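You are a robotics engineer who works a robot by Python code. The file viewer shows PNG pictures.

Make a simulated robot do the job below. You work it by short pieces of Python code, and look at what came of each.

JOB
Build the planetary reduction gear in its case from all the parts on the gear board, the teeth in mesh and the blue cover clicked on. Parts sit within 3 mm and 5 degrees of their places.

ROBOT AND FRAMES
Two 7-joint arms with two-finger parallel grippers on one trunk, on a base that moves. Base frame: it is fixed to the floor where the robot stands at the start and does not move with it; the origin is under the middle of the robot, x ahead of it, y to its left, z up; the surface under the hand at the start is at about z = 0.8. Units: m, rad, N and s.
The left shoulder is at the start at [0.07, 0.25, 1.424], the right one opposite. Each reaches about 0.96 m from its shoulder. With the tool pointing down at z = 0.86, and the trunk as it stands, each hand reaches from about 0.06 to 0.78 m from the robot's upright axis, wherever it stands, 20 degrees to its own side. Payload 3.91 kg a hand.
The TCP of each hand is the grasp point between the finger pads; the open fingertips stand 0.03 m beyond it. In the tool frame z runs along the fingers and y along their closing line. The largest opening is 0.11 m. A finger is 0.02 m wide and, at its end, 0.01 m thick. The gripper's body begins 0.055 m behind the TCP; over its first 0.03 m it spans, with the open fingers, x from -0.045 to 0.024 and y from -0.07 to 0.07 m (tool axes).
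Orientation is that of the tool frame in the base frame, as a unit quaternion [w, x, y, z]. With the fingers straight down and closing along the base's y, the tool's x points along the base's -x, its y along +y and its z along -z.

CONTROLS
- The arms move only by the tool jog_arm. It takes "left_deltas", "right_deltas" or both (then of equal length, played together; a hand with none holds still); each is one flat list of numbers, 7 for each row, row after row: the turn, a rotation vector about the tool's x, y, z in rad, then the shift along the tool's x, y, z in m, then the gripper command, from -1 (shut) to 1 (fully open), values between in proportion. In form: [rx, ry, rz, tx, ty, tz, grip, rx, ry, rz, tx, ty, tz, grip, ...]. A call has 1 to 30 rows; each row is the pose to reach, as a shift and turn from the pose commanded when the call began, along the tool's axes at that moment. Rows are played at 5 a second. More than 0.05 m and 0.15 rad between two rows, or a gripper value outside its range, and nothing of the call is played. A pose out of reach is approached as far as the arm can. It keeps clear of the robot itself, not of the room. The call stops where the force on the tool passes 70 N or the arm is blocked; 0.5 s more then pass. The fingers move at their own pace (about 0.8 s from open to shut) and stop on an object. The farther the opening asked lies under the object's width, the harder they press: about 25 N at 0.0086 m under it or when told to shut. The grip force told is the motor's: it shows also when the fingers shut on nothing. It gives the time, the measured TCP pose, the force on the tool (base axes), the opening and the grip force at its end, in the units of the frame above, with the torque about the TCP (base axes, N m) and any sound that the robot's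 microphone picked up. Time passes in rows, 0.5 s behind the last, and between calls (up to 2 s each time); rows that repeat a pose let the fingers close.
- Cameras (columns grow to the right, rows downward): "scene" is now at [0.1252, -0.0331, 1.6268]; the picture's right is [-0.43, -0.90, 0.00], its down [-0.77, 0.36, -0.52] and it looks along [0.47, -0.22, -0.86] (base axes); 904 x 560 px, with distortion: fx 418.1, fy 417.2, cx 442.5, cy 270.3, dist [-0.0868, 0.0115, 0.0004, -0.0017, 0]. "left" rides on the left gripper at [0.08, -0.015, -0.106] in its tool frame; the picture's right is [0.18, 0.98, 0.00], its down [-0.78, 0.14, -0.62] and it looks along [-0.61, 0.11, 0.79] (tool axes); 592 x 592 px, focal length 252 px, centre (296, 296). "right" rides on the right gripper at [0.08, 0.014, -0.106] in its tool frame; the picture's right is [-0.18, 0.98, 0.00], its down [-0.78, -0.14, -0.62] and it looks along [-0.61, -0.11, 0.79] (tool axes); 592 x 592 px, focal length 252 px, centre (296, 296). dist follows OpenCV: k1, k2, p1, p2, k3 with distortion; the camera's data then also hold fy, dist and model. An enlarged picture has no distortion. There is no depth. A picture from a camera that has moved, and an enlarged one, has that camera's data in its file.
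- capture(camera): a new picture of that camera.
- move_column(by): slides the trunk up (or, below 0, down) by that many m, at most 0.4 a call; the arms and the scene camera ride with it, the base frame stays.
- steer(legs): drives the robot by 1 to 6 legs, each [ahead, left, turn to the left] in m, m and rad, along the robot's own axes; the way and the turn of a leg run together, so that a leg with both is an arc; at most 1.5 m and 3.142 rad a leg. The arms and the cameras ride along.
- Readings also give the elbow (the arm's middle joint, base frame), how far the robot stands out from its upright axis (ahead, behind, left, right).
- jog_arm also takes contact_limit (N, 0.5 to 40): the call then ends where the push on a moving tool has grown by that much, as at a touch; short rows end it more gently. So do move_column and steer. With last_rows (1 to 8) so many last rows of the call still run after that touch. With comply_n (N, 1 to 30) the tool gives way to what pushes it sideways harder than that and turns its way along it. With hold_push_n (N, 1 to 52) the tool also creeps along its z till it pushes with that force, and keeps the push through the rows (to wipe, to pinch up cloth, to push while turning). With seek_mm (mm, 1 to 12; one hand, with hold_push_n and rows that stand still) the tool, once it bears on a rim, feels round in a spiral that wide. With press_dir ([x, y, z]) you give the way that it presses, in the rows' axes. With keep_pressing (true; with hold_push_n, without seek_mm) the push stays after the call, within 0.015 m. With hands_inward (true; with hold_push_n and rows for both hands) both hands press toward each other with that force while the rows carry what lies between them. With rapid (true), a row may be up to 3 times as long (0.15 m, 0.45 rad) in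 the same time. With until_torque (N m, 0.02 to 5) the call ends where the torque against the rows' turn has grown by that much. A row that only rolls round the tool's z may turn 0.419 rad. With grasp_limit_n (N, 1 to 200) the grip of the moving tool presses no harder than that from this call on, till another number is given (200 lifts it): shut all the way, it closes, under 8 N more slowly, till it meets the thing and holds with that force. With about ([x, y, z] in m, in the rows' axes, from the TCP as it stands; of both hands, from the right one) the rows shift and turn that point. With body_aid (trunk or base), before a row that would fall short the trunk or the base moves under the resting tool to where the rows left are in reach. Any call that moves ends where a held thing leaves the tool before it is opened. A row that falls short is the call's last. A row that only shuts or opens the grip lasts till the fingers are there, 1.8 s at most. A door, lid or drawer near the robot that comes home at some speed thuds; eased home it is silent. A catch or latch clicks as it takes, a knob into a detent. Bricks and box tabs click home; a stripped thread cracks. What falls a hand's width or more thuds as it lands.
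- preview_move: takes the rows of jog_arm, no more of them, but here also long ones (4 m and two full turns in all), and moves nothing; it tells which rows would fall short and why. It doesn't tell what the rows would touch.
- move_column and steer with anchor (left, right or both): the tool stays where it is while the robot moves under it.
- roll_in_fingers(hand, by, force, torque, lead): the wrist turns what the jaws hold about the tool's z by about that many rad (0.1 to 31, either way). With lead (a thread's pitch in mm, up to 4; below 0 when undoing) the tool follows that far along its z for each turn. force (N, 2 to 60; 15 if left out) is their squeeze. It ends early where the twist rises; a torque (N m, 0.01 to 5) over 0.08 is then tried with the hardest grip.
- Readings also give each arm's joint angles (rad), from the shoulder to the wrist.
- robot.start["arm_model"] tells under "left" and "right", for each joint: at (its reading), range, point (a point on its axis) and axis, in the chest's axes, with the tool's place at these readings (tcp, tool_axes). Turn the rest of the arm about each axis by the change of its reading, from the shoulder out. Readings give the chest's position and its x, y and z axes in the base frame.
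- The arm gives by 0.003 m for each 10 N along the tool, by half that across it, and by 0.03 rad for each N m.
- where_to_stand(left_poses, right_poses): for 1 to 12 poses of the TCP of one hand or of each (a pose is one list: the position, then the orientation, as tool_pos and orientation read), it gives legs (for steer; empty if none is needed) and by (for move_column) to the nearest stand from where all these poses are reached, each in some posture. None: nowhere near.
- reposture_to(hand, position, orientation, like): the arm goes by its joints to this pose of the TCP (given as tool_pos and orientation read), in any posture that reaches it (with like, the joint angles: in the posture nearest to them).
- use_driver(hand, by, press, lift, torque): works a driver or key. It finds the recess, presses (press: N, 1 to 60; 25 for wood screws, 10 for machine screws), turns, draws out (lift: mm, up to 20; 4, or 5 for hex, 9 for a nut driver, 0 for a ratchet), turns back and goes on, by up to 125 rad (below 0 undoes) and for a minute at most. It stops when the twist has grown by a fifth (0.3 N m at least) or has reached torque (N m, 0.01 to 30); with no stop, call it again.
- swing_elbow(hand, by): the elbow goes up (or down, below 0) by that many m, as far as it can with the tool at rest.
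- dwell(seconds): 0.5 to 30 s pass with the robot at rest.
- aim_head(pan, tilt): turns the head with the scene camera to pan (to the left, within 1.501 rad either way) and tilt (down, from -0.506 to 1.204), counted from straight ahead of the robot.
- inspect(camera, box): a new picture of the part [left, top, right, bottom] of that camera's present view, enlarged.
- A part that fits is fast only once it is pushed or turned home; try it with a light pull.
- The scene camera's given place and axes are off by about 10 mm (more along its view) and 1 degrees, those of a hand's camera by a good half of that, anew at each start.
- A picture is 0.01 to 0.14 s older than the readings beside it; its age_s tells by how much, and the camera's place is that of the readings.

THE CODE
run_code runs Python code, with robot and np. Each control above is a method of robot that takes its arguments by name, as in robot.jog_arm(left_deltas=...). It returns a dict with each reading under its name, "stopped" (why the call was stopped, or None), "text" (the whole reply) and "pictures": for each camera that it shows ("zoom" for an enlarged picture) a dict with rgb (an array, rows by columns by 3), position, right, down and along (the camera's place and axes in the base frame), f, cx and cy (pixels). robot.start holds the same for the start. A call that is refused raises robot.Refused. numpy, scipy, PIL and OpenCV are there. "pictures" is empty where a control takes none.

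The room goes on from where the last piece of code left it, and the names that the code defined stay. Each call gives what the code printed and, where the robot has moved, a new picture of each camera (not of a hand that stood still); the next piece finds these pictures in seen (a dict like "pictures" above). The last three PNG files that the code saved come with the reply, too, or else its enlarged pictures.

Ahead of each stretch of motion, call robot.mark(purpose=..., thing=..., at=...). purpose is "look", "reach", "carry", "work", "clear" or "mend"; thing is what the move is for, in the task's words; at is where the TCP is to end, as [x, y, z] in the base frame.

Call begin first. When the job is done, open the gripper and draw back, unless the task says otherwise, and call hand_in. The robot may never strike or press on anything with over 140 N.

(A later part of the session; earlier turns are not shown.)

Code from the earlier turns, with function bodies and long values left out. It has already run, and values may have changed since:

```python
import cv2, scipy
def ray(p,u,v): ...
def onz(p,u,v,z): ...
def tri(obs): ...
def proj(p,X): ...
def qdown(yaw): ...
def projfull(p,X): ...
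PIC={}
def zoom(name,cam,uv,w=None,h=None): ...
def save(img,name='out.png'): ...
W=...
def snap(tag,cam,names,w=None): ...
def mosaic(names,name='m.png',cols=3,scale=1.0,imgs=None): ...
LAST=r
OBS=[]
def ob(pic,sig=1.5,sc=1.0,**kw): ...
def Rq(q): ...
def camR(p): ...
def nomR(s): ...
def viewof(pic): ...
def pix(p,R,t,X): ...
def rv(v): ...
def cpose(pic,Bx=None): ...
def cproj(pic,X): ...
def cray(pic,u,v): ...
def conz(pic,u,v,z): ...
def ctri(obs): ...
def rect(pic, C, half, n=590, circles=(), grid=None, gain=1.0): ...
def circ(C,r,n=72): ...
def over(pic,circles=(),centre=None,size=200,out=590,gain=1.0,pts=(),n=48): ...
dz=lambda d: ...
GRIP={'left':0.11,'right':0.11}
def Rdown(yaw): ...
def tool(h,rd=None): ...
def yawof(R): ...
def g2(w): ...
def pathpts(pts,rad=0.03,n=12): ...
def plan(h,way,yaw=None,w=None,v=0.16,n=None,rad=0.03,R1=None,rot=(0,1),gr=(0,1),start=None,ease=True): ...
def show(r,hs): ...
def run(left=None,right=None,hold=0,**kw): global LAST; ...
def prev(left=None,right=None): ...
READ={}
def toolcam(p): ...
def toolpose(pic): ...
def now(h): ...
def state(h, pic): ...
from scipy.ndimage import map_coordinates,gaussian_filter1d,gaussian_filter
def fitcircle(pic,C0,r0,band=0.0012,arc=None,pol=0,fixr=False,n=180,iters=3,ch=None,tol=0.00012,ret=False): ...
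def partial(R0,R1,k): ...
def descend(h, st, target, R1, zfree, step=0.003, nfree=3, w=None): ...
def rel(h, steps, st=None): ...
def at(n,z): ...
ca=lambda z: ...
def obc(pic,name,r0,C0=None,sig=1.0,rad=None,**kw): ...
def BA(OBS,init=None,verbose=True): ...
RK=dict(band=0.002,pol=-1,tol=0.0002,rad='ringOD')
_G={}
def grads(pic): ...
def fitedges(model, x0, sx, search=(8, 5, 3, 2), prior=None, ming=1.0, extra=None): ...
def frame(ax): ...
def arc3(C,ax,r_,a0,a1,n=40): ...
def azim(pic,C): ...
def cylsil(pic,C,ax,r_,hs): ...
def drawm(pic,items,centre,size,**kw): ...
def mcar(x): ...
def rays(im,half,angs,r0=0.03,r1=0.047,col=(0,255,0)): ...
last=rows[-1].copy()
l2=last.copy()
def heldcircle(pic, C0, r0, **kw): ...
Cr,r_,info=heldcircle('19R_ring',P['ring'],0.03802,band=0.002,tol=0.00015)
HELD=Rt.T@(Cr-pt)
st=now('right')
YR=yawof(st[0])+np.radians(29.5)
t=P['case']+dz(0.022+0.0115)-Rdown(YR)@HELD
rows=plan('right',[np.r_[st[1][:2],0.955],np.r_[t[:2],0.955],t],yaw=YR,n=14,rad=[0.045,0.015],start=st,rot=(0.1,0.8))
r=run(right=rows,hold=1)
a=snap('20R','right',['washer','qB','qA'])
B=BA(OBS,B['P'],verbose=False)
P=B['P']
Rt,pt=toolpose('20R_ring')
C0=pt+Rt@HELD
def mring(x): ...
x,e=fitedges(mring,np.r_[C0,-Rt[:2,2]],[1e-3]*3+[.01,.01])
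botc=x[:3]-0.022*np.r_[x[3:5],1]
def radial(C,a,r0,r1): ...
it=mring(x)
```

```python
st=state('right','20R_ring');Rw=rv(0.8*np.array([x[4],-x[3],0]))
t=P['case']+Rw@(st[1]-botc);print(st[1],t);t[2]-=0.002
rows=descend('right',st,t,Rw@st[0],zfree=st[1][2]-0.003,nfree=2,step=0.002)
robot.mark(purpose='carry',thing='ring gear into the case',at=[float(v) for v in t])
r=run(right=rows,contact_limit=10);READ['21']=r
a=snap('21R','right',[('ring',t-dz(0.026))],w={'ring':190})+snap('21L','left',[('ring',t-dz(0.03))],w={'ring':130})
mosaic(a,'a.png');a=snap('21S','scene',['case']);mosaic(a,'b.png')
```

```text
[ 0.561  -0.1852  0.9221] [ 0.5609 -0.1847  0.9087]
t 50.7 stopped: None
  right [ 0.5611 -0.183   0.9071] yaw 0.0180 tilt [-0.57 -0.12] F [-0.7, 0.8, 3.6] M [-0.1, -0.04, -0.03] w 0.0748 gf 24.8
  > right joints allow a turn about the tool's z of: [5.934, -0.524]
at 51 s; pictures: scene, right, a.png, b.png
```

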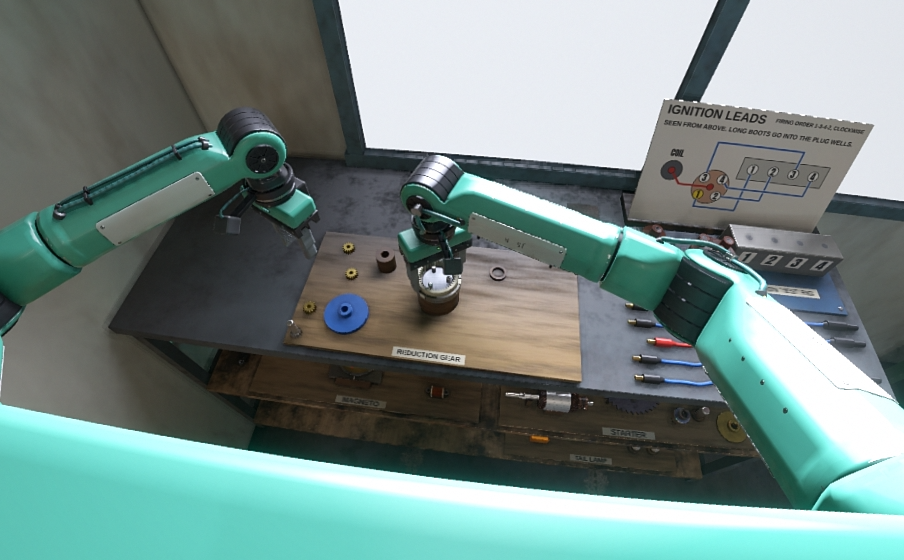

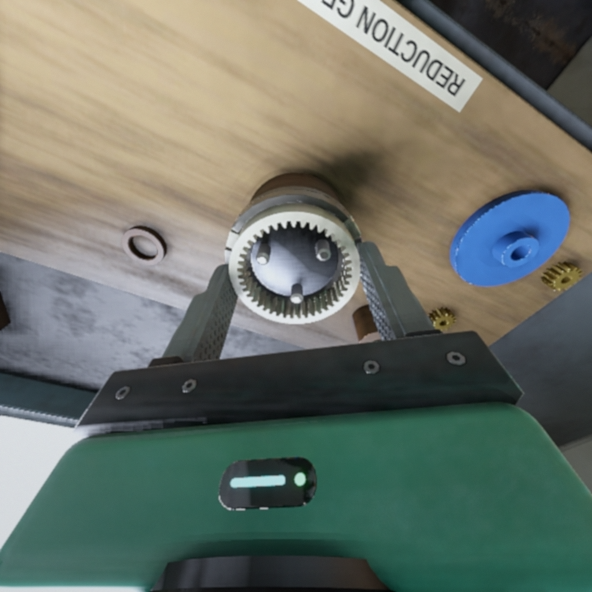

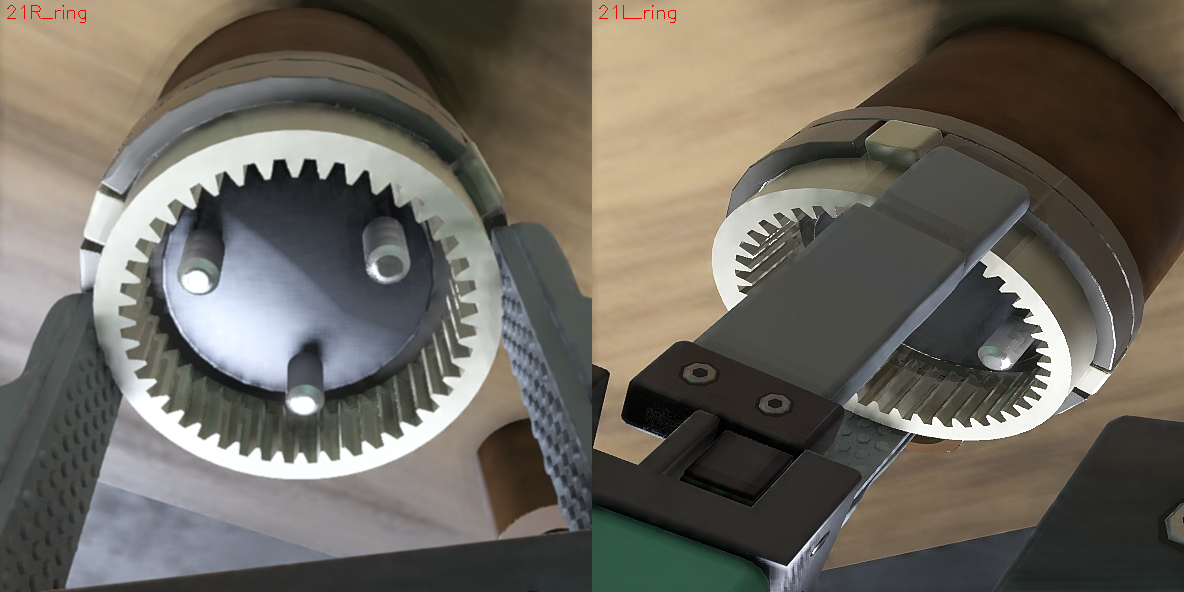

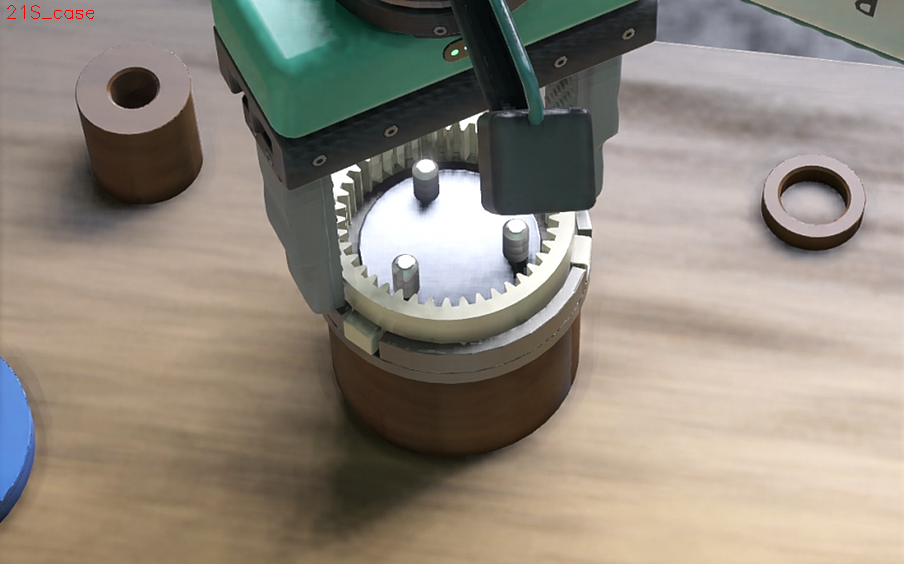

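```python
def polar(pic,C,r0,r1,nr=120,na=1440,ch=None):
    a=np.linspace(0,2*np.pi,na,endpoint=False);r_=np.linspace(r0,r1,nr)
    X=np.asarray(C)+np.stack([np.outer(r_,np.cos(a)),np.outer(r_,np.sin(a)),np.zeros((nr,na))],-1)
    uv=cproj(pic,X)-0.5;im=PIC[pic]['rgb'].astype(float)@np.array(ch if ch is not None else [1/3]*3)
    return map_coordinates(im,[uv[...,1],uv[...,0]],order=1,cval=np.nan),a,r_
def phase(pic,C,r0,r1,N,ch=None,arc=None):
    I,a,_=polar(pic,C,r0,r1,20,ch=ch);s=np.nanmean(I,0);m=np.isfinite(s)
    if arc is not None:
        mm=np.zeros(len(a),bool)
        for lo,hi in arc: mm|=((np.degrees(a)-lo)%360)<=((hi-lo)%360)
        m&=mm
    s=s-np.nanmean(s[m]);return (np.degrees(np.angle((s[m]*np.exp(1j*N*a[m])).sum()))/N)%(360/N)
def tooth(pic,C,N,ph,rc,half=0.003,n=440,ks=None):
    ims=[]
    s=np.linspace(-half,half,n);T,Rr=np.meshgrid(s,-s)
    for k in (ks if ks is not None else range(N)):
        a=np.radians(ph+k*360/N);er=np.array([np.cos(a),np.sin(a),0]);et=np.array([np.sin(a),-np.cos(a),0])
        uv=(cproj(pic,C+(rc+Rr)[...,None]*er+T[...,None]*et)-0.5).astype(np.float32)
        ims.append(cv2.remap(PIC[pic]['rgb'],uv[...,0],uv[...,1],cv2.INTER_CUBIC))
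    im=np.median(ims,0).astype(np.uint8);k=(n-1)/2/half
    for j in range(-3,4):
        cv2.line(im,(int(n/2+j*k/1000),0),(int(n/2+j*k/1000),n),(255,0,0),1);cv2.line(im,(0,int(n/2+j*k/1000)),(n,int(n/2+j*k/1000)),(255,0,0),1)
    cv2.putText(im,f'{pic} rc={rc*1000}',(5,18),cv2.FONT_HERSHEY_SIMPLEX,0.55,(0,255,0),1);return im
ims=[]
for pic,n in(('3L_pl2','o_pl2'),('4L_pl3','o_pl3')):
    C_=fitcircle(pic,P[n],0.0043)[0];ph=phase(pic,C_,0.0102,0.0115,15);print(pic,ph);ims.append(tooth(pic,C_,15,ph,0.011))
for pic,n in(('17L_ring','ring'),('8R_ring','o_ring')):
    ph=phase(pic,P[n],0.031,0.0325,42);print(pic,ph);ims.append(tooth(pic,P[n],42,ph+180/42,0.0315))
mosaic(None,'a.png',imgs=ims,cols=4)
snap('21L','left',['sun','pl1','pl3'])
mosaic(None,'b.png',imgs=[rect(p_,at('sun',0.8222),0.012,circles=[0.0104,0.0072]) for p_ in('10L_sun','21L_sun','10S_cover')])
```

```text
3L_pl2 6.398117289719977
4L_pl3 1.616727655480076
17L_ring 4.85431890395984
8R_ring 5.367054641993094
at 51 s; pictures: a.png, b.png
```

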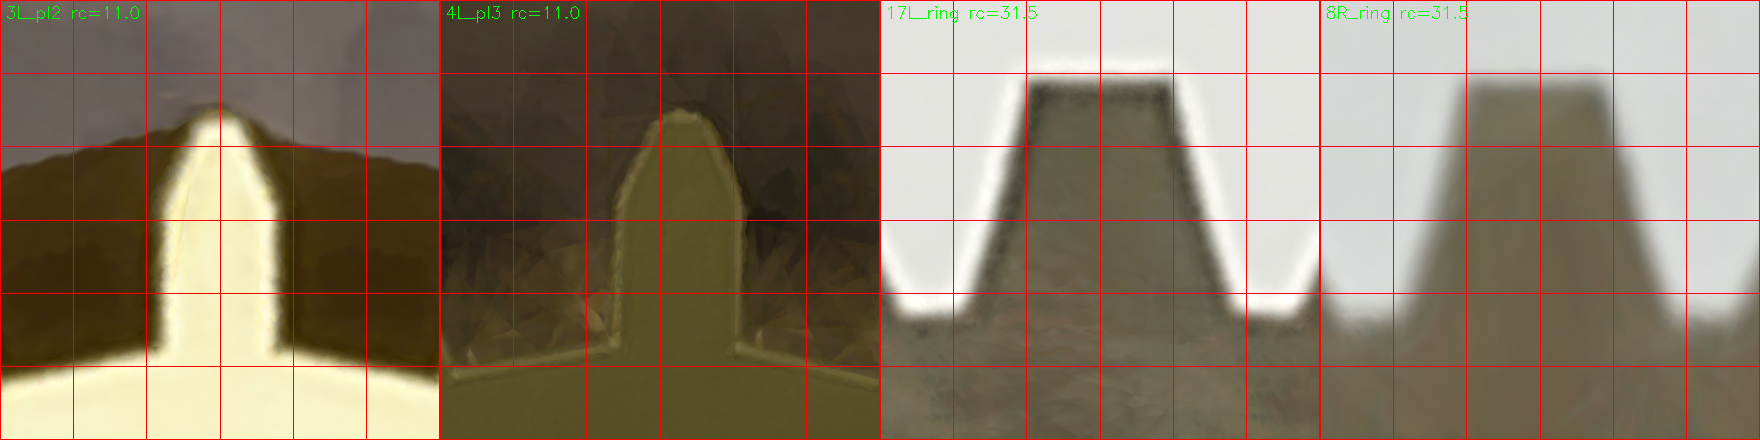

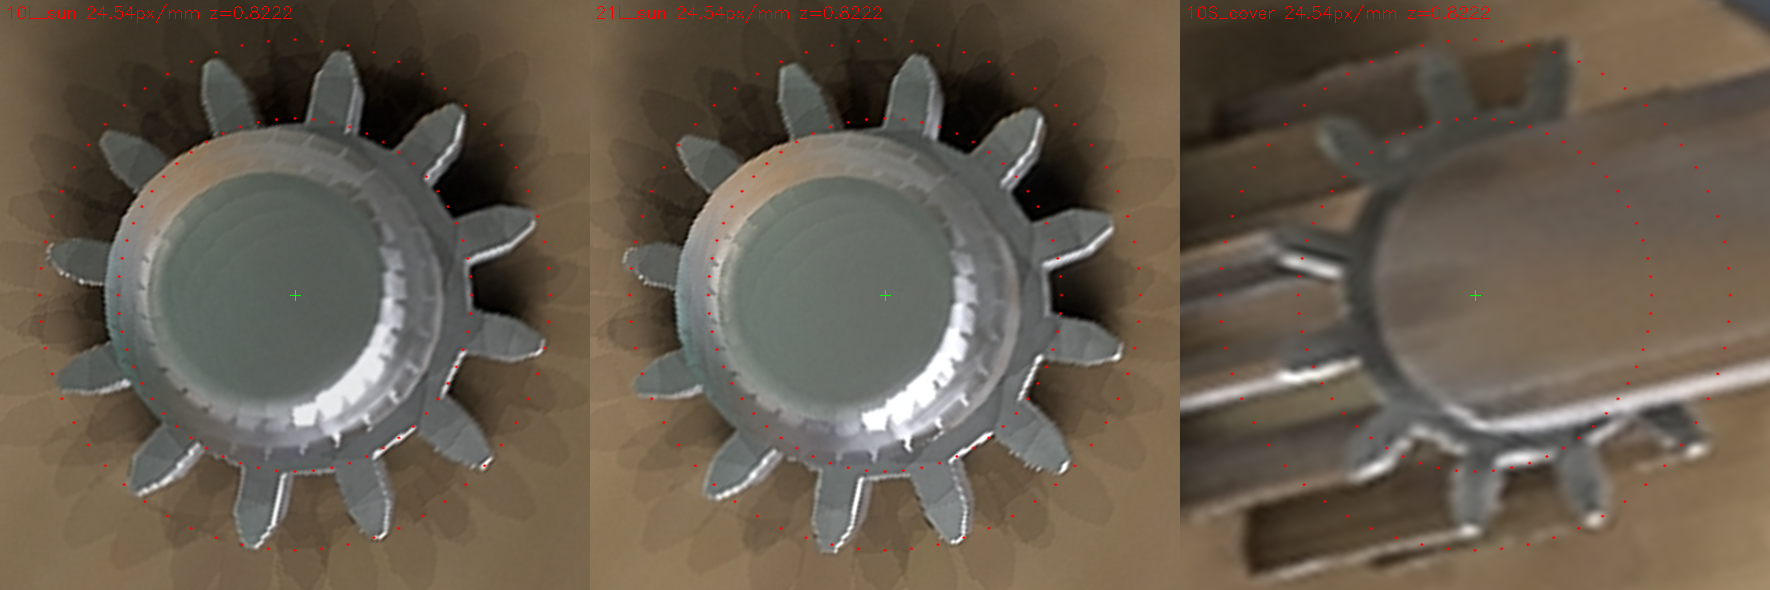

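```python
def outline(kind,C,ph,dens=0.0003,ks=None,ax=None):
    if kind=='planet': N=15;pr=[(9.25,0.85),(11.05,0.85),(12.45,0.28)]
    elif kind=='sun': N=12;pr=[(7.0,0.85),(8.8,0.85),(10.2,0.28)]
    else: N=42;pr=[(30.15,1.85),(31.5,1.35),(33.4,1.0)]   # ring: ph is the middle of a gap
    pts=[]
    for k in (range(N) if ks is None else ks):
        a=np.radians(ph+k*360/N);er=np.array([np.cos(a),np.sin(a)]);et=np.array([-np.sin(a),np.cos(a)])
        pts+=[r_*er-w*et for r_,w in pr]+[r_*er+w*et for r_,w in pr[::-1]]
    pts=np.array(pts+([pts[0]] if ks is None else []))/1000
    if dens:
        out=[]
        for p,q in zip(pts[:-1],pts[1:]):
            m=max(1,int(round(np.linalg.norm(q-p)/dens+1e-6)));out+=[p+(q-p)*(j+0.5)/m for j in range(m)]
        pts=np.array(out)
    X=np.c_[pts,np.zeros(len(pts))]
    if ax is not None: X=X@np.array(frame(ax))
    return X+C
def fitgear(pics,kind,C,ph=None,fitz=False,bore=True,search=(5,3,2),ks=None):
    N={'planet':15,'sun':12,'ring':42}[kind]
    if isinstance(pics,str): pics=[pics]
    if ph is None:
        best=None
        for p0 in np.arange(0,360/N,360/N/24):
            uv=cproj(pics[0],outline(kind,C,p0))-0.5
            ch=grads(pics[0]);key=pics[0]+'#g'
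            if key not in _G: _G[key]=np.sqrt(sum(np.gradient(c)[0]**2+np.gradient(c)[1]**2 for c in ch))
            s=np.sqrt(map_coordinates(_G[key],[uv[:,1],uv[:,0]],order=1)).sum()
            if best is None or s>best[0]: best=(s,p0)
        ph=best[1]
    def m(x):
        c=np.r_[x[:2],x[3] if fitz else C[2]];out=[]
        for p_ in pics:
            out.append((p_,outline(kind,c,x[2],ks=ks)))
            if bore and kind=='planet': out.append((p_,circ(c,0.0043,90)))
            if bore and kind=='ring': out.append((p_,circ(c,0.03802,240)))
        return out
    x0=np.r_[C[:2],ph,C[2]][:4 if fitz else 3]
    x,e=fitedges(m,x0,[1e-3,1e-3,1,1e-3][:len(x0)],search=search)
    return np.r_[x[:2],x[3] if fitz else C[2]],x[2]%(360/N),round(e,2)
for pic,n in(('17L_pl2','pl2'),('13L_pl2','pl2'),('11L_pl2','pl2'),('11L_pl1','pl1'),('13L_pl1','pl1'),('21L_pl1','pl1'),('21L_pl3','pl3'),('18L_pl3','pl3')):
    print(pic,fitgear(pic,'planet',fitcircle(pic,P[n],0.0043)[0]))
sl_,sr_=now('left'),now('right')
YL=np.radians(-48.3)
rr=np.vstack([rel('right',[(0,0,0.001,0.088),(0,0,0.002,0.088)],sr_)])
GRIP['right']=0.088
r2=plan('right',[sr_[1]+dz(0.05),[0.42,-0.36,0.99]],yaw=-0.3,w=0.055,n=10,rad=0.04,start=sr_,rot=(0.15,1),gr=(0.3,1));r2[0,5]-=0.002
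rr=np.vstack([rr,r2])
tp=at('pl2',0.873)
rl=plan('left',[tp+dz(0.035),tp],yaw=YL,w=0.038,n=8,rad=0.035,start=sl_)
z=np.r_[np.zeros(6),g2(GRIP['left'])];rl=np.vstack([z]*4+[rl])
robot.mark(purpose='reach',thing='first planet gear',at=[float(tp[0]),float(tp[1]),0.848])
r=run(left=rl,right=rr,hold=1);READ['22']=r
a=snap('22L','left',['pl2','pl1','pl3','cover','case'],w={'case':200})+snap('22R','right',[('case',P['case']+dz(0.018)),'washer']);mosaic(a,'a.png');a=snap('22S','scene',['case']);mosaic(a,'b.png')
```

```text
17L_pl2 (array([ 0.6832, -0.0503,  0.8224]), np.float64(5.7359870442378), 0.42)
13L_pl2 (array([ 0.6832, -0.0503,  0.8224]), np.float64(5.770235580719531), 0.29)
11L_pl2 (array([ 0.6833, -0.0503,  0.8224]), np.float64(5.800323434296665), 0.29)
11L_pl1 (array([ 0.7489, -0.066 ,  0.8224]), np.float64(5.99942923122507), 0.25)
13L_pl1 (array([ 0.7489, -0.0661,  0.8224]), np.float64(6.047149383716202), 0.25)
21L_pl1 (array([ 0.7484, -0.066 ,  0.8224]), np.float64(6.0669429549445875), 0.24)
21L_pl3 (array([0.6439, 0.0471, 0.8225]), np.float64(23.602007582793846), 0.25)
18L_pl3 (array([0.6443, 0.0472, 0.8225]), np.float64(23.590811246877013), 0.25)
t 55.2 stopped: None
  left [ 0.6843 -0.0499  0.8733] yaw -0.8494 tilt [ 0.1  -0.05] F [-0.3, 0.3, 0.0] M [0.03, 0.02, -0.01] w 0.0381 gf 0.1
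  right [ 0.4188 -0.3589  0.9899] yaw -0.3033 tilt [ 0.19 -0.26] F [0.3, 0.5, 0.3] M [-0.02, -0.01, 0.03] w 0.0549 gf 0.1
  > left joints allow a turn about the tool's z of: [3.665, -3.491]
  > right joints allow a turn about the tool's z of: [5.411, -0.698]
at 55 s; pictures: scene, right, left, a.png, b.png
```

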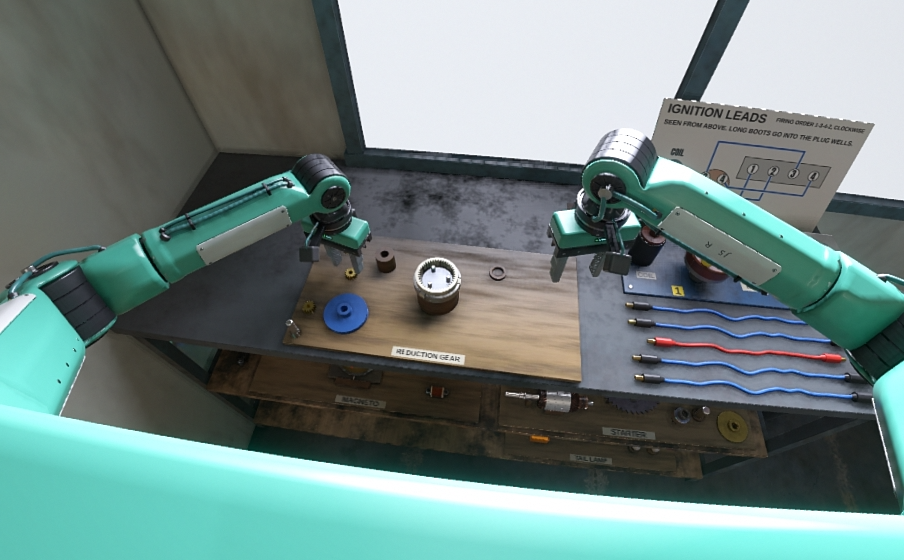

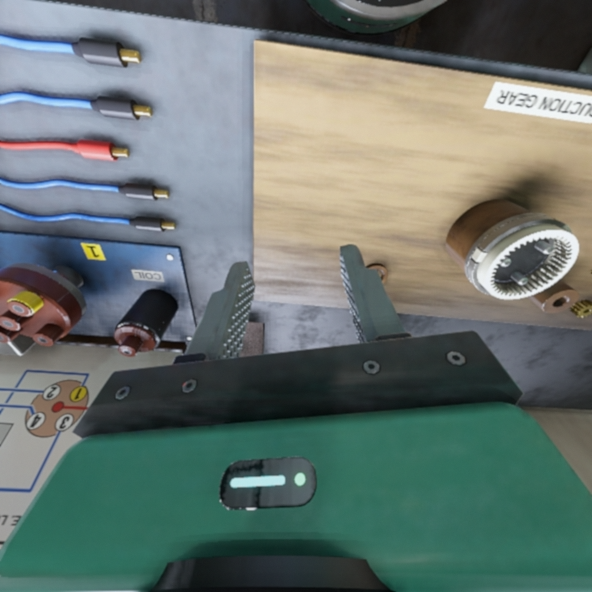

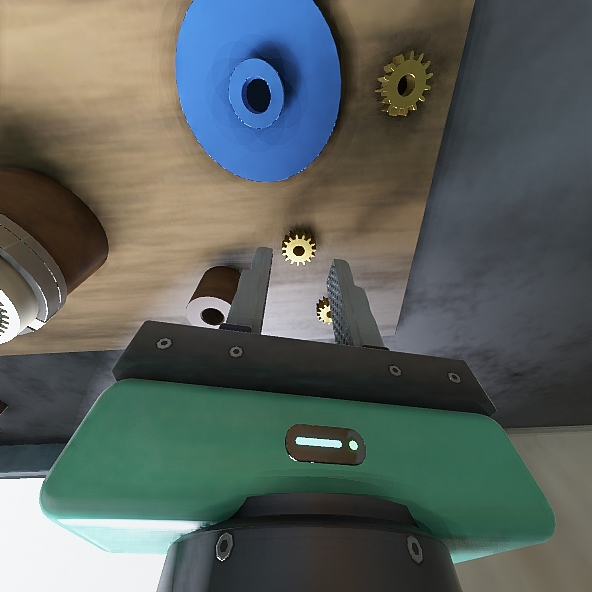

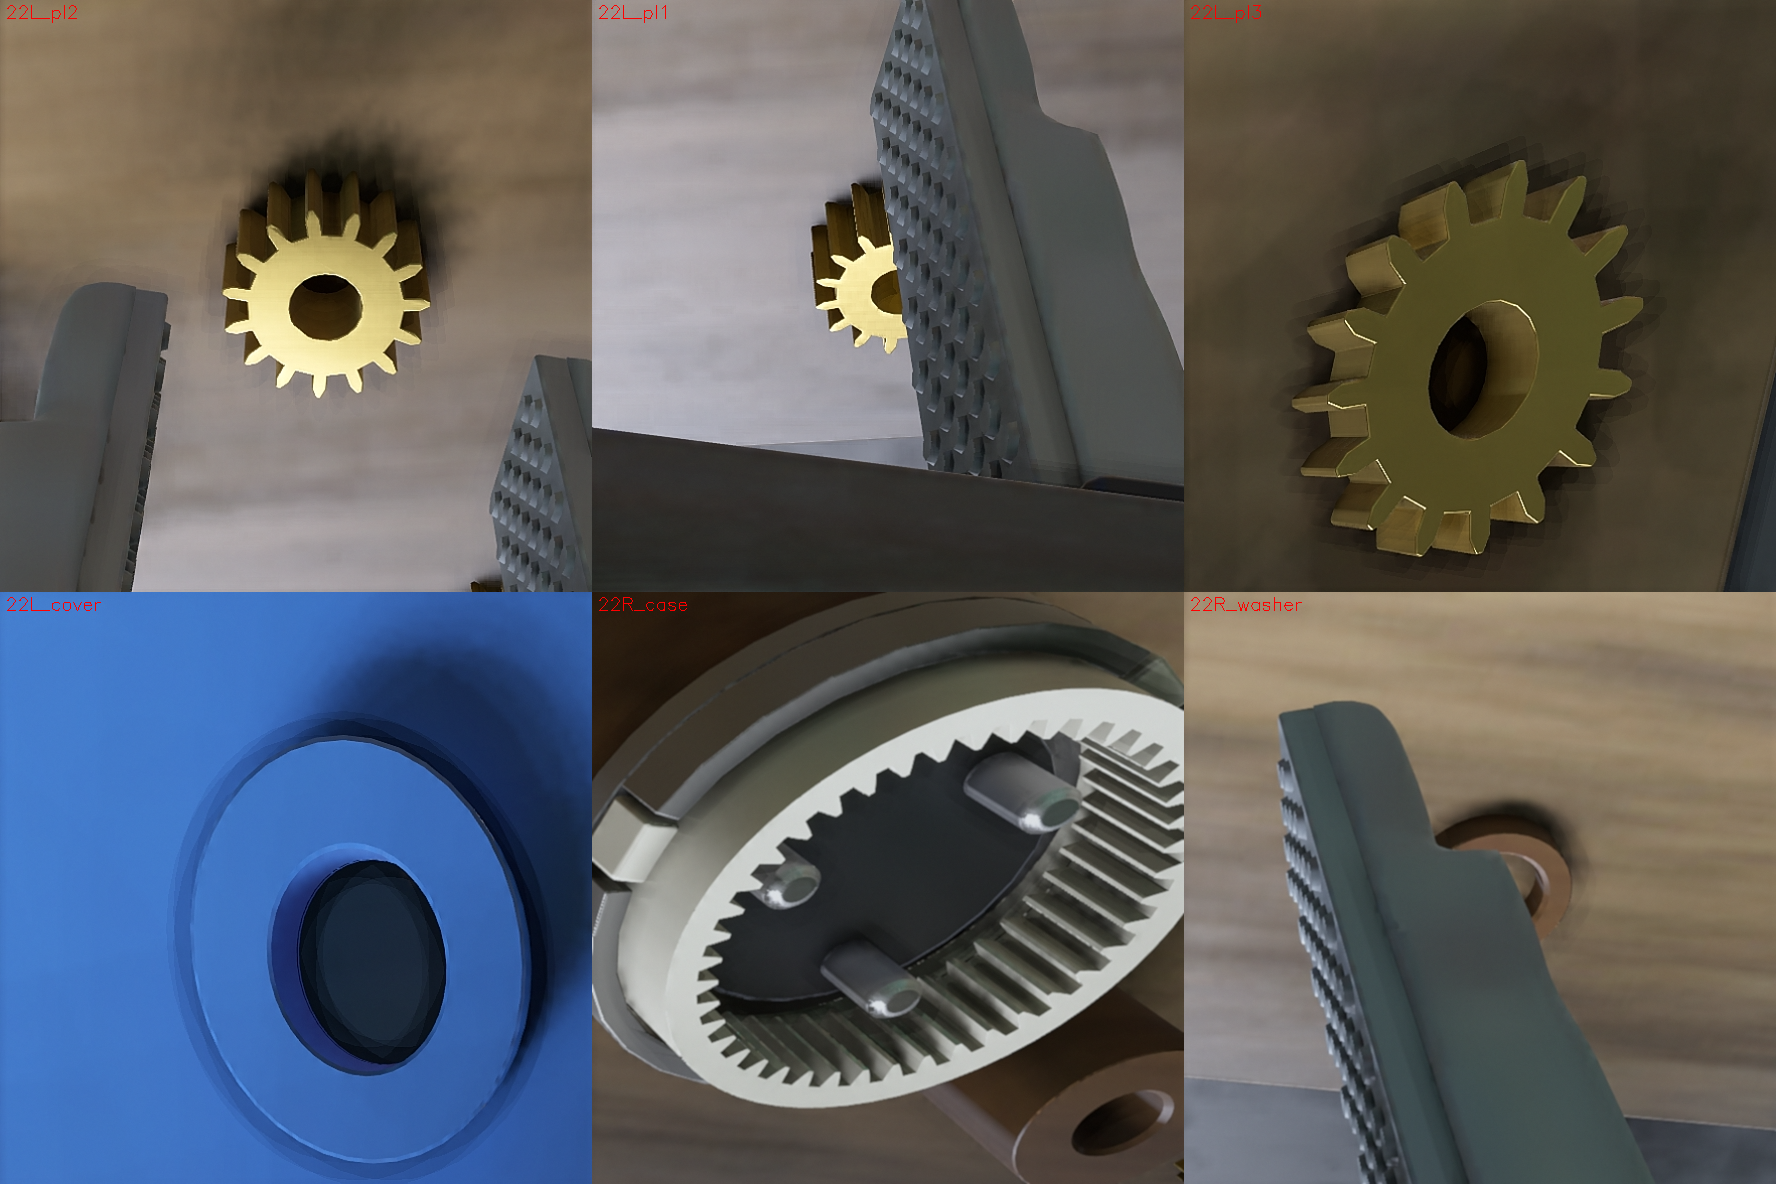

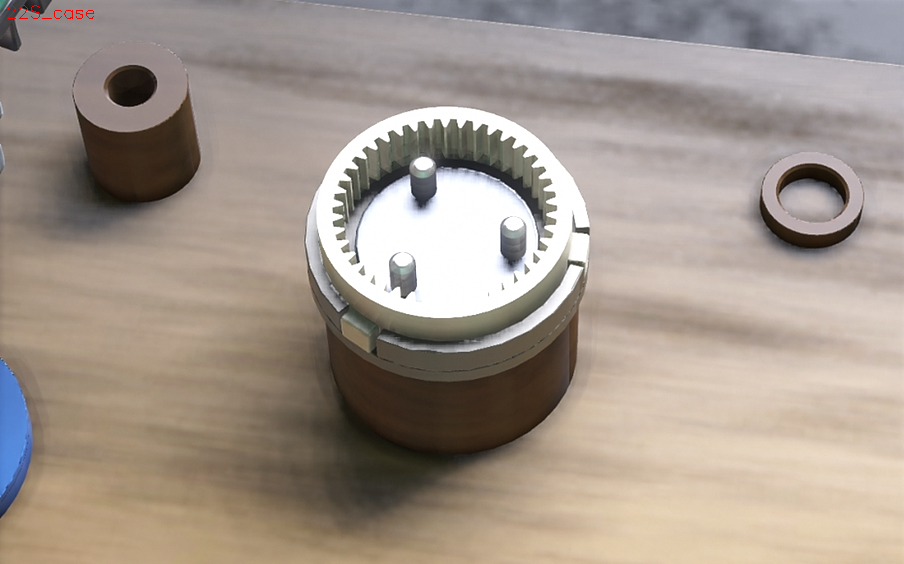

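```python
def refit(verbose=False):
    global B,P
    B=BA(OBS,B['P'],verbose=verbose);P=B['P'];W.update({k:v.copy() for k,v in P.items() if not k.startswith('o_')})
B['P']['rng']=at('case',0.8883)
obc('22S_case','rng',0.038,band=0.0015,tol=0.0002);obc('22R_case','rng',0.038,**RK);obc('22S_case','washer',0.0167)
ob('22S_case',qA=(402.5,259),qB=(422.5,163.5),qC=(512.5,223));ob('22R_case',qA=(1059-592,811-592),qB=(900-592,1002-592),qC=(797-592,888-592))
obc('22L_pl2','pl2',0.0043);obc('22L_pl3','pl3',0.0043);obc('22L_cover','cover',0.0128)
refit();print(P['rng'],P['case'],(P['qA']+P['qB']+P['qC'])/3)
def pick_planet(n,pic,tagA,tagB,others,yaw,label):
    global LAST
    st=state('left',pic);t=P[n]+dz(0.030-0.0042)
    robot.mark(purpose='reach',thing=label,at=[float(v) for v in t])
    run(left=plan('left',[t],R1=partial(st[0],Rdown(yaw),0.7),n=4,start=st,w=0.034),hold=1)
    snap(tagA,'left',[n]+others)
    obc(tagA+'_'+n,n,0.0043,band=0.0015)
    for o in others:
        if tagA+'_'+o in PIC:
            try: obc(tagA+'_'+o,o,{'cover':0.0128,'sun':0.0042}.get(o,0.0043),band=0.0015)
            except Exception as e: print(o,e)
    refit();Rt,pt=toolpose(tagA+'_'+n);d=Rt.T@(P[n]-pt);print('planet top in tool',d,'grip depth',0.03-d[2])
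    return d
d=pick_planet('pl2','22L_pl2','23L','24L',['pl3','cover'],YL,'first planet gear')
mosaic(['23L_pl2','23L_pl3','23L_cover'],'a.png')
```

```text
22S_case rng [ 0.5612 -0.1843  0.8883] r 38.06 {'n': 163, 'of': 180, 'rms': 0.065}
22R_case rng [ 0.5622 -0.1839  0.8883] r 37.98 {'n': 140, 'of': 145, 'rms': 0.085}
22S_case washer [ 0.5576 -0.3158  0.8178] r 16.66 {'n': 150, 'of': 180, 'rms': 0.086}
22L_pl2 pl2 [ 0.6832 -0.0501  0.8224] r 4.35 {'n': 180, 'of': 180, 'rms': 0.046}
22L_pl3 pl3 [0.6444 0.0474 0.8225] r 4.30 {'n': 180, 'of': 180, 'rms': 0.072}
22L_cover cover [ 0.6024 -0.0124  0.8336] r 12.74 {'n': 173, 'of': 180, 'rms': 0.072}
[ 0.5619 -0.1846  0.8877] [ 0.5612 -0.185   0.8661] [ 0.5613 -0.1848  0.8842]
t 56.8 stopped: None
  left [ 0.6838 -0.0484  0.8478] yaw -0.8405 tilt [-0.1   0.05] F [0.6, -0.9, 0.3] M [0.02, 0.01, 0.0] w 0.0342 gf 0.0
  > left joints allow a turn about the tool's z of: [3.665, -3.316]
23L_pl2 pl2 [ 0.684  -0.0495  0.8224] r 4.37 {'n': 180, 'of': 180, 'rms': 0.042}
23L_pl3 pl3 [0.6451 0.0481 0.8225] r 4.32 {'n': 180, 'of': 180, 'rms': 0.071}
23L_cover cover [ 0.603  -0.0118  0.8336] r 12.79 {'n': 119, 'of': 131, 'rms': 0.065}
planet top in tool [-0.0005 -0.0004  0.0256] grip depth 0.004397519951300857
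at 57 s; pictures: scene, left, a.png
```

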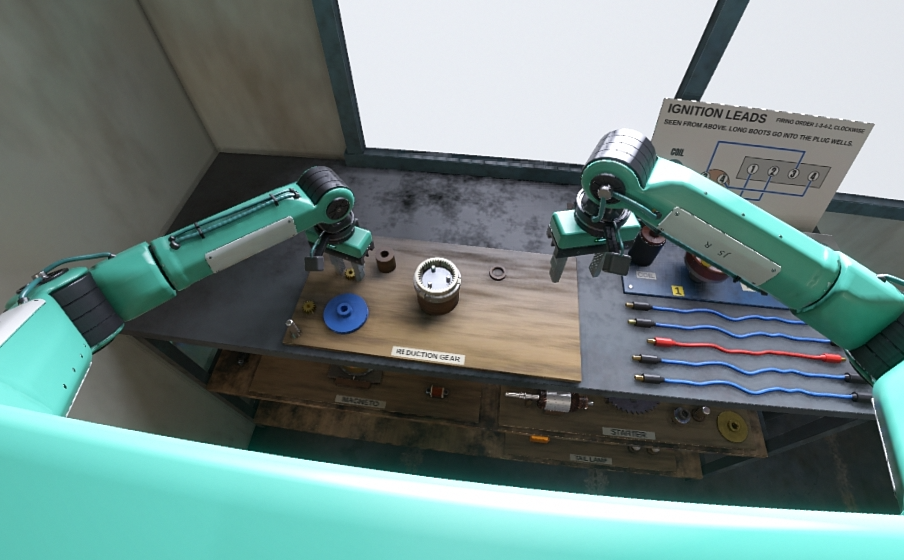

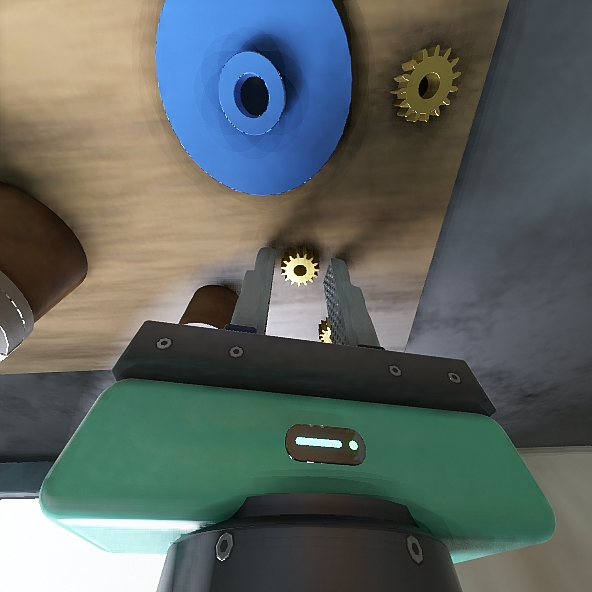

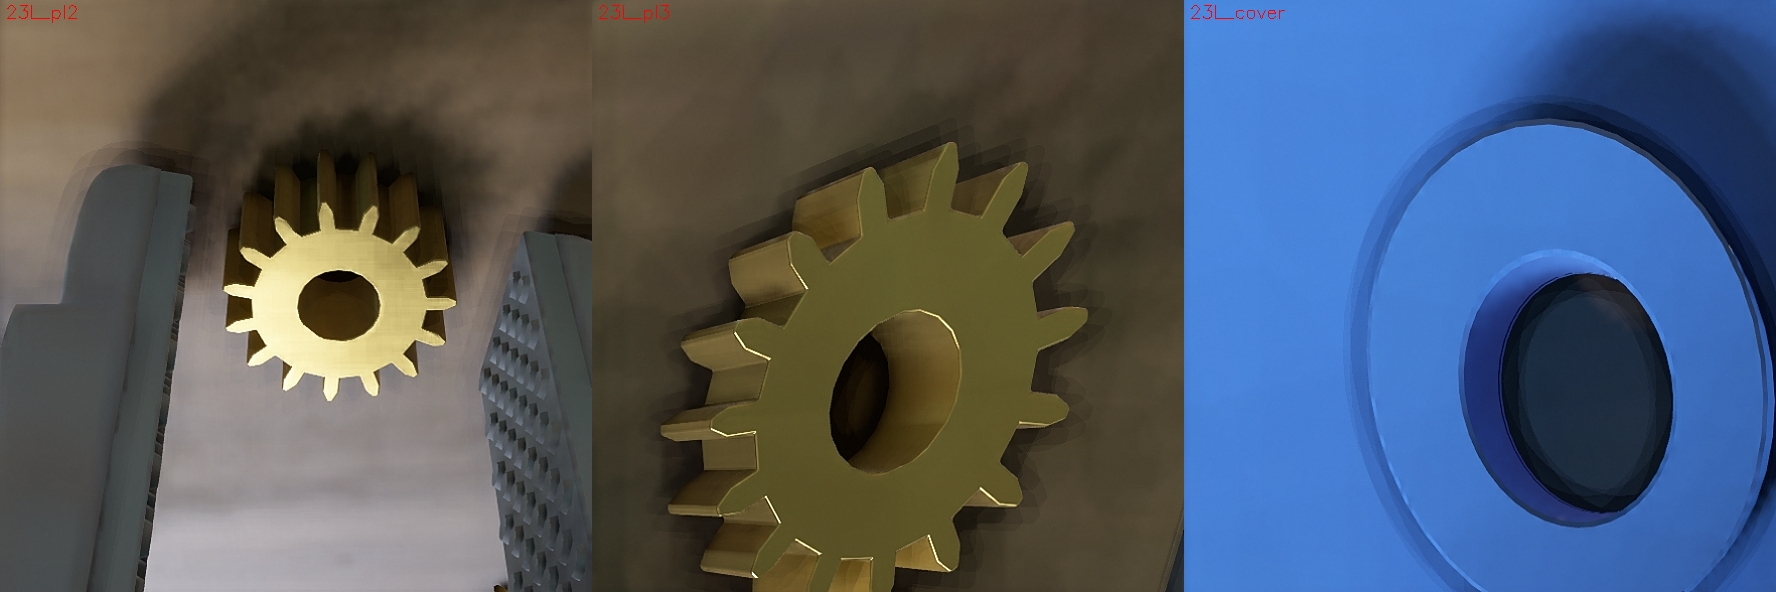

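```python
r=run(left=rel('left',[(0,0,0,0),(0,0,0,0)]));READ['24']=r
snap('24L','left',['pl2','pl3','cover']);obc('24L_pl3','pl3',0.0043,band=0.0015);obc('24L_cover','cover',0.0128,band=0.0015);refit()
Cg,ph,e=fitgear('24L_pl2','planet',fitcircle('24L_pl2',P['pl2'],0.0043,band=0.002)[0]);Rt,pt=toolpose('24L_pl2');HELD=Rt.T@(Cg-pt);HPH=(ph-np.degrees(yawof(Rt)))%24
print(Cg,ph,e,'held',HELD,HPH)
print(fitgear('24L_pl2','planet',Cg,ph,fitz=True))
RG=fitgear(['22S_case','22R_case'],'ring',P['rng']);print(RG,fitgear('22S_case','ring',P['rng']),fitgear('22R_case','ring',P['rng']))
def meshphase(Cp,Cr,gam):
    phi=np.degrees(np.arctan2(*(Cp-Cr)[1::-1]));return (phi+(gam-phi)*42/15)%24
for k in('qA','qB','qC'): print(k,P[k],np.linalg.norm((P[k]-P['rng'])[:2]),meshphase(P[k],P['rng'],RG[1]))
it=[('24L_pl2',outline('planet',Cg,ph))]+[(p_,outline('ring',RG[0],RG[1],dens=0.0006)) for p_ in('22S_case','22R_case')]
mosaic(None,'a.png',imgs=[drawm('24L_pl2',it,Cg,400),drawm('22S_case',it,P['rng'],280),drawm('22R_case',it,[296,296],590)])
```

```text
t 57.6 stopped: None
  left [ 0.6839 -0.0483  0.8477] yaw -0.8405 tilt [-0.16  0.2 ] F [0.0, -1.0, -0.1] M [0.03, 0.0, 0.0] w 0.0238 gf 24.7
  > left joints allow a turn about the tool's z of: [3.665, -3.316]
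24L_pl3 pl3 [0.6451 0.0481 0.8226] r 4.31 {'n': 180, 'of': 180, 'rms': 0.074}
24L_cover cover [ 0.603  -0.0118  0.8336] r 12.75 {'n': 132, 'of': 143, 'rms': 0.065}
[ 0.6839 -0.0495  0.8225] 5.753898992168582 0.5 held [-0.0004  0.0002  0.0255] 5.94947439711521
(array([ 0.6844, -0.0498,  0.8215]), np.float64(5.7293535719652215), 0.49)
(array([ 0.5621, -0.1846,  0.8877]), np.float64(4.357099244377947), 0.51) (array([ 0.5615, -0.1844,  0.8877]), np.float64(4.51831291842017), 0.24) (array([ 0.5622, -0.1846,  0.8877]), np.float64(4.356719738642009), 0.25)
qA [ 0.5528 -0.1663  0.8841] 0.020457642961709484 17.76427283756982
qB [ 0.5816 -0.1866  0.8841] 0.01972437385335787 22.616413628354994
qC [ 0.5499 -0.2013  0.8841] 0.020690913671750733 22.892577491039845
at 58 s; pictures: scene, left, a.png
```

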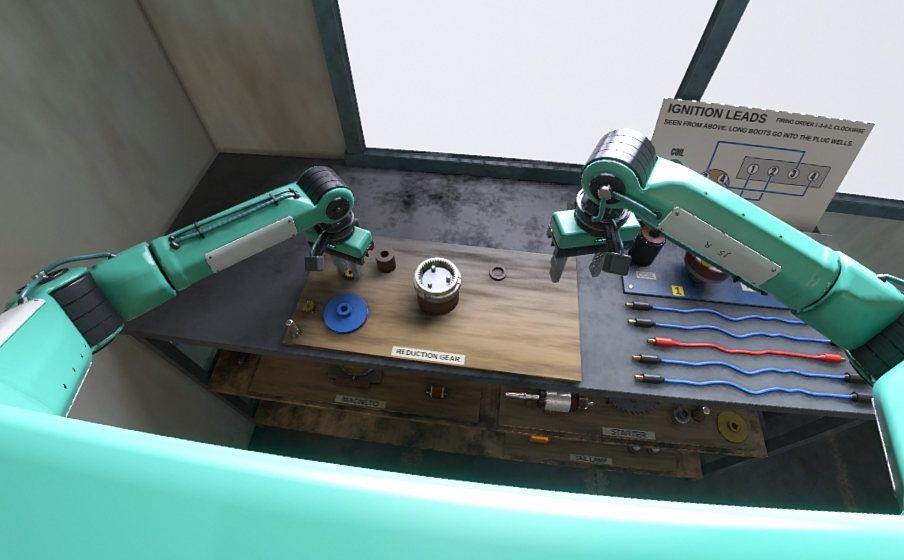

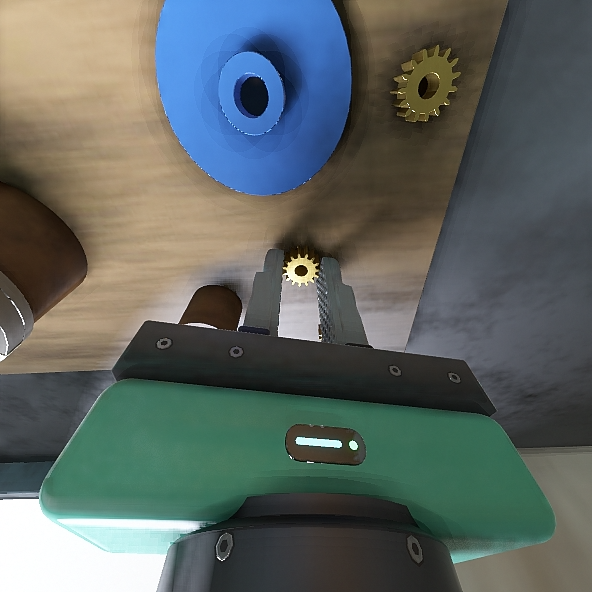

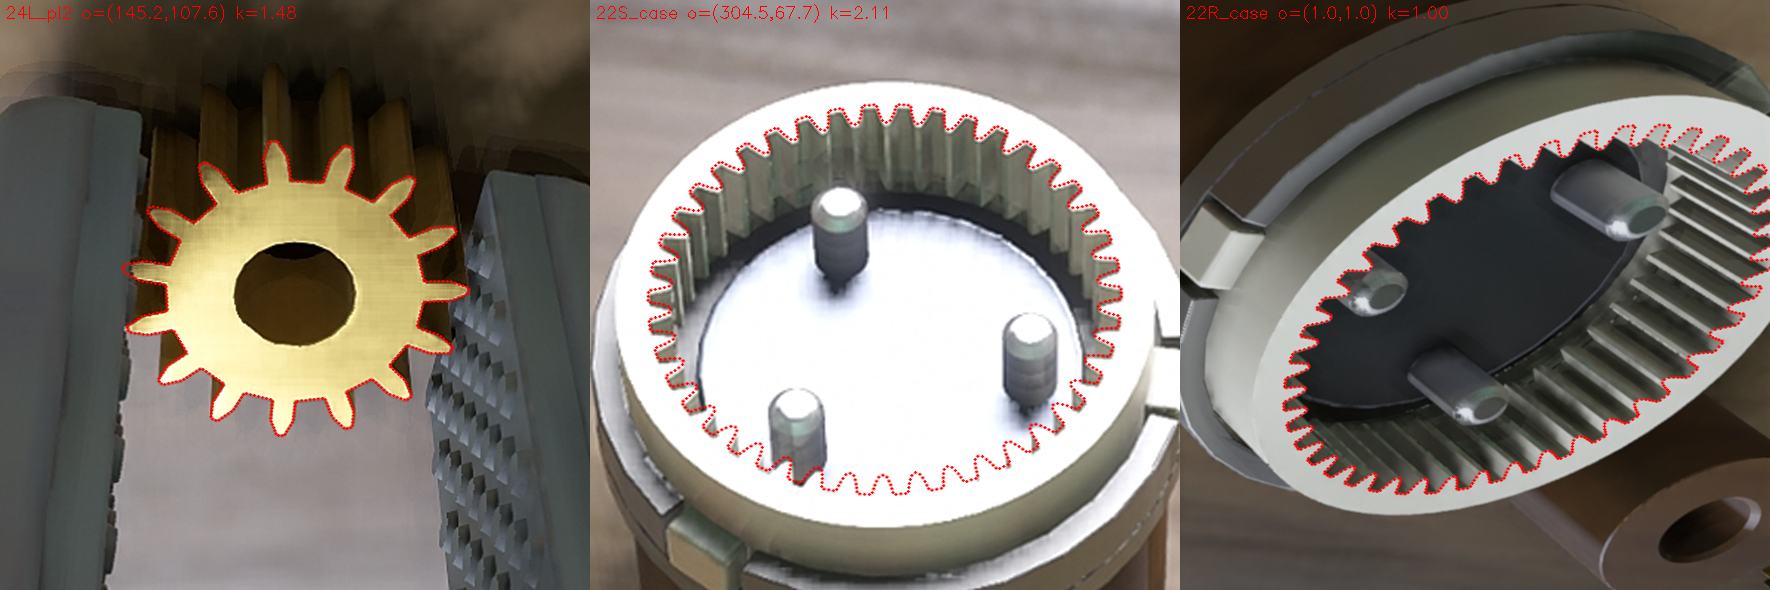

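```python
def yaw_for(target,hph,near,per=24):
    y=(target-hph-near+per/2)%per-per/2+near;return np.radians(y)
def carry_planet(pin,tag,label,near=-50,via=None):
    global YL
    YL=yaw_for(meshphase(P[pin],P['rng'],RG[1]),HPH,near);st=now('left')
    t=np.r_[P[pin][:2],P['rng'][2]+0.003+0.012]-Rdown(YL)@HELD;print('to',t,np.degrees(YL))
    rows=plan('left',[np.r_[st[1][:2],0.955],np.r_[t[:2],0.955],t+dz(0.005)],yaw=YL,v=0.15,rad=[0.05,0.018],start=st,rot=(0.1,0.8))
    ex=[]
    for d_ in (0.0025,0.0,0.0):
        q=rows[-1].copy();q[3:6]=st[0].T@(t+dz(d_)-st[1]);ex.append(q)
    robot.mark(purpose='carry',thing=label,at=[float(t[0]),float(t[1]),0.918])
    READ[tag]=run(left=np.vstack([rows]+ex));return look(tag)
def look(tag):
    pt=np.array(LAST['left_tool_pos'])
    a=snap(tag+'L','left',[('ring',P['rng']),('held',pt-dz(0.03))],w={'ring':160})
    a+=snap(tag+'R','right',[('ring',P['rng'])],w={'ring':120});s=snap(tag+'S','scene',[('ring',P['rng'])])
    mosaic(a,'a.png');mosaic(s,'b.png')
carry_planet('qB','25','first planet gear onto its pin')
```

```text
to [ 0.5812 -0.1863  0.9282] -55.33306076876022
t 60.6 stopped: None
  left [ 0.5782 -0.1876  0.9275] yaw -0.9631 tilt [-0.05  0.15] F [-0.5, -0.2, -0.5] M [-0.02, -0.02, 0.0] w 0.0238 gf 24.6
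  > left joints allow a turn about the tool's z of: [3.84, -2.618]
at 61 s; pictures: scene, left, a.png, b.png
```

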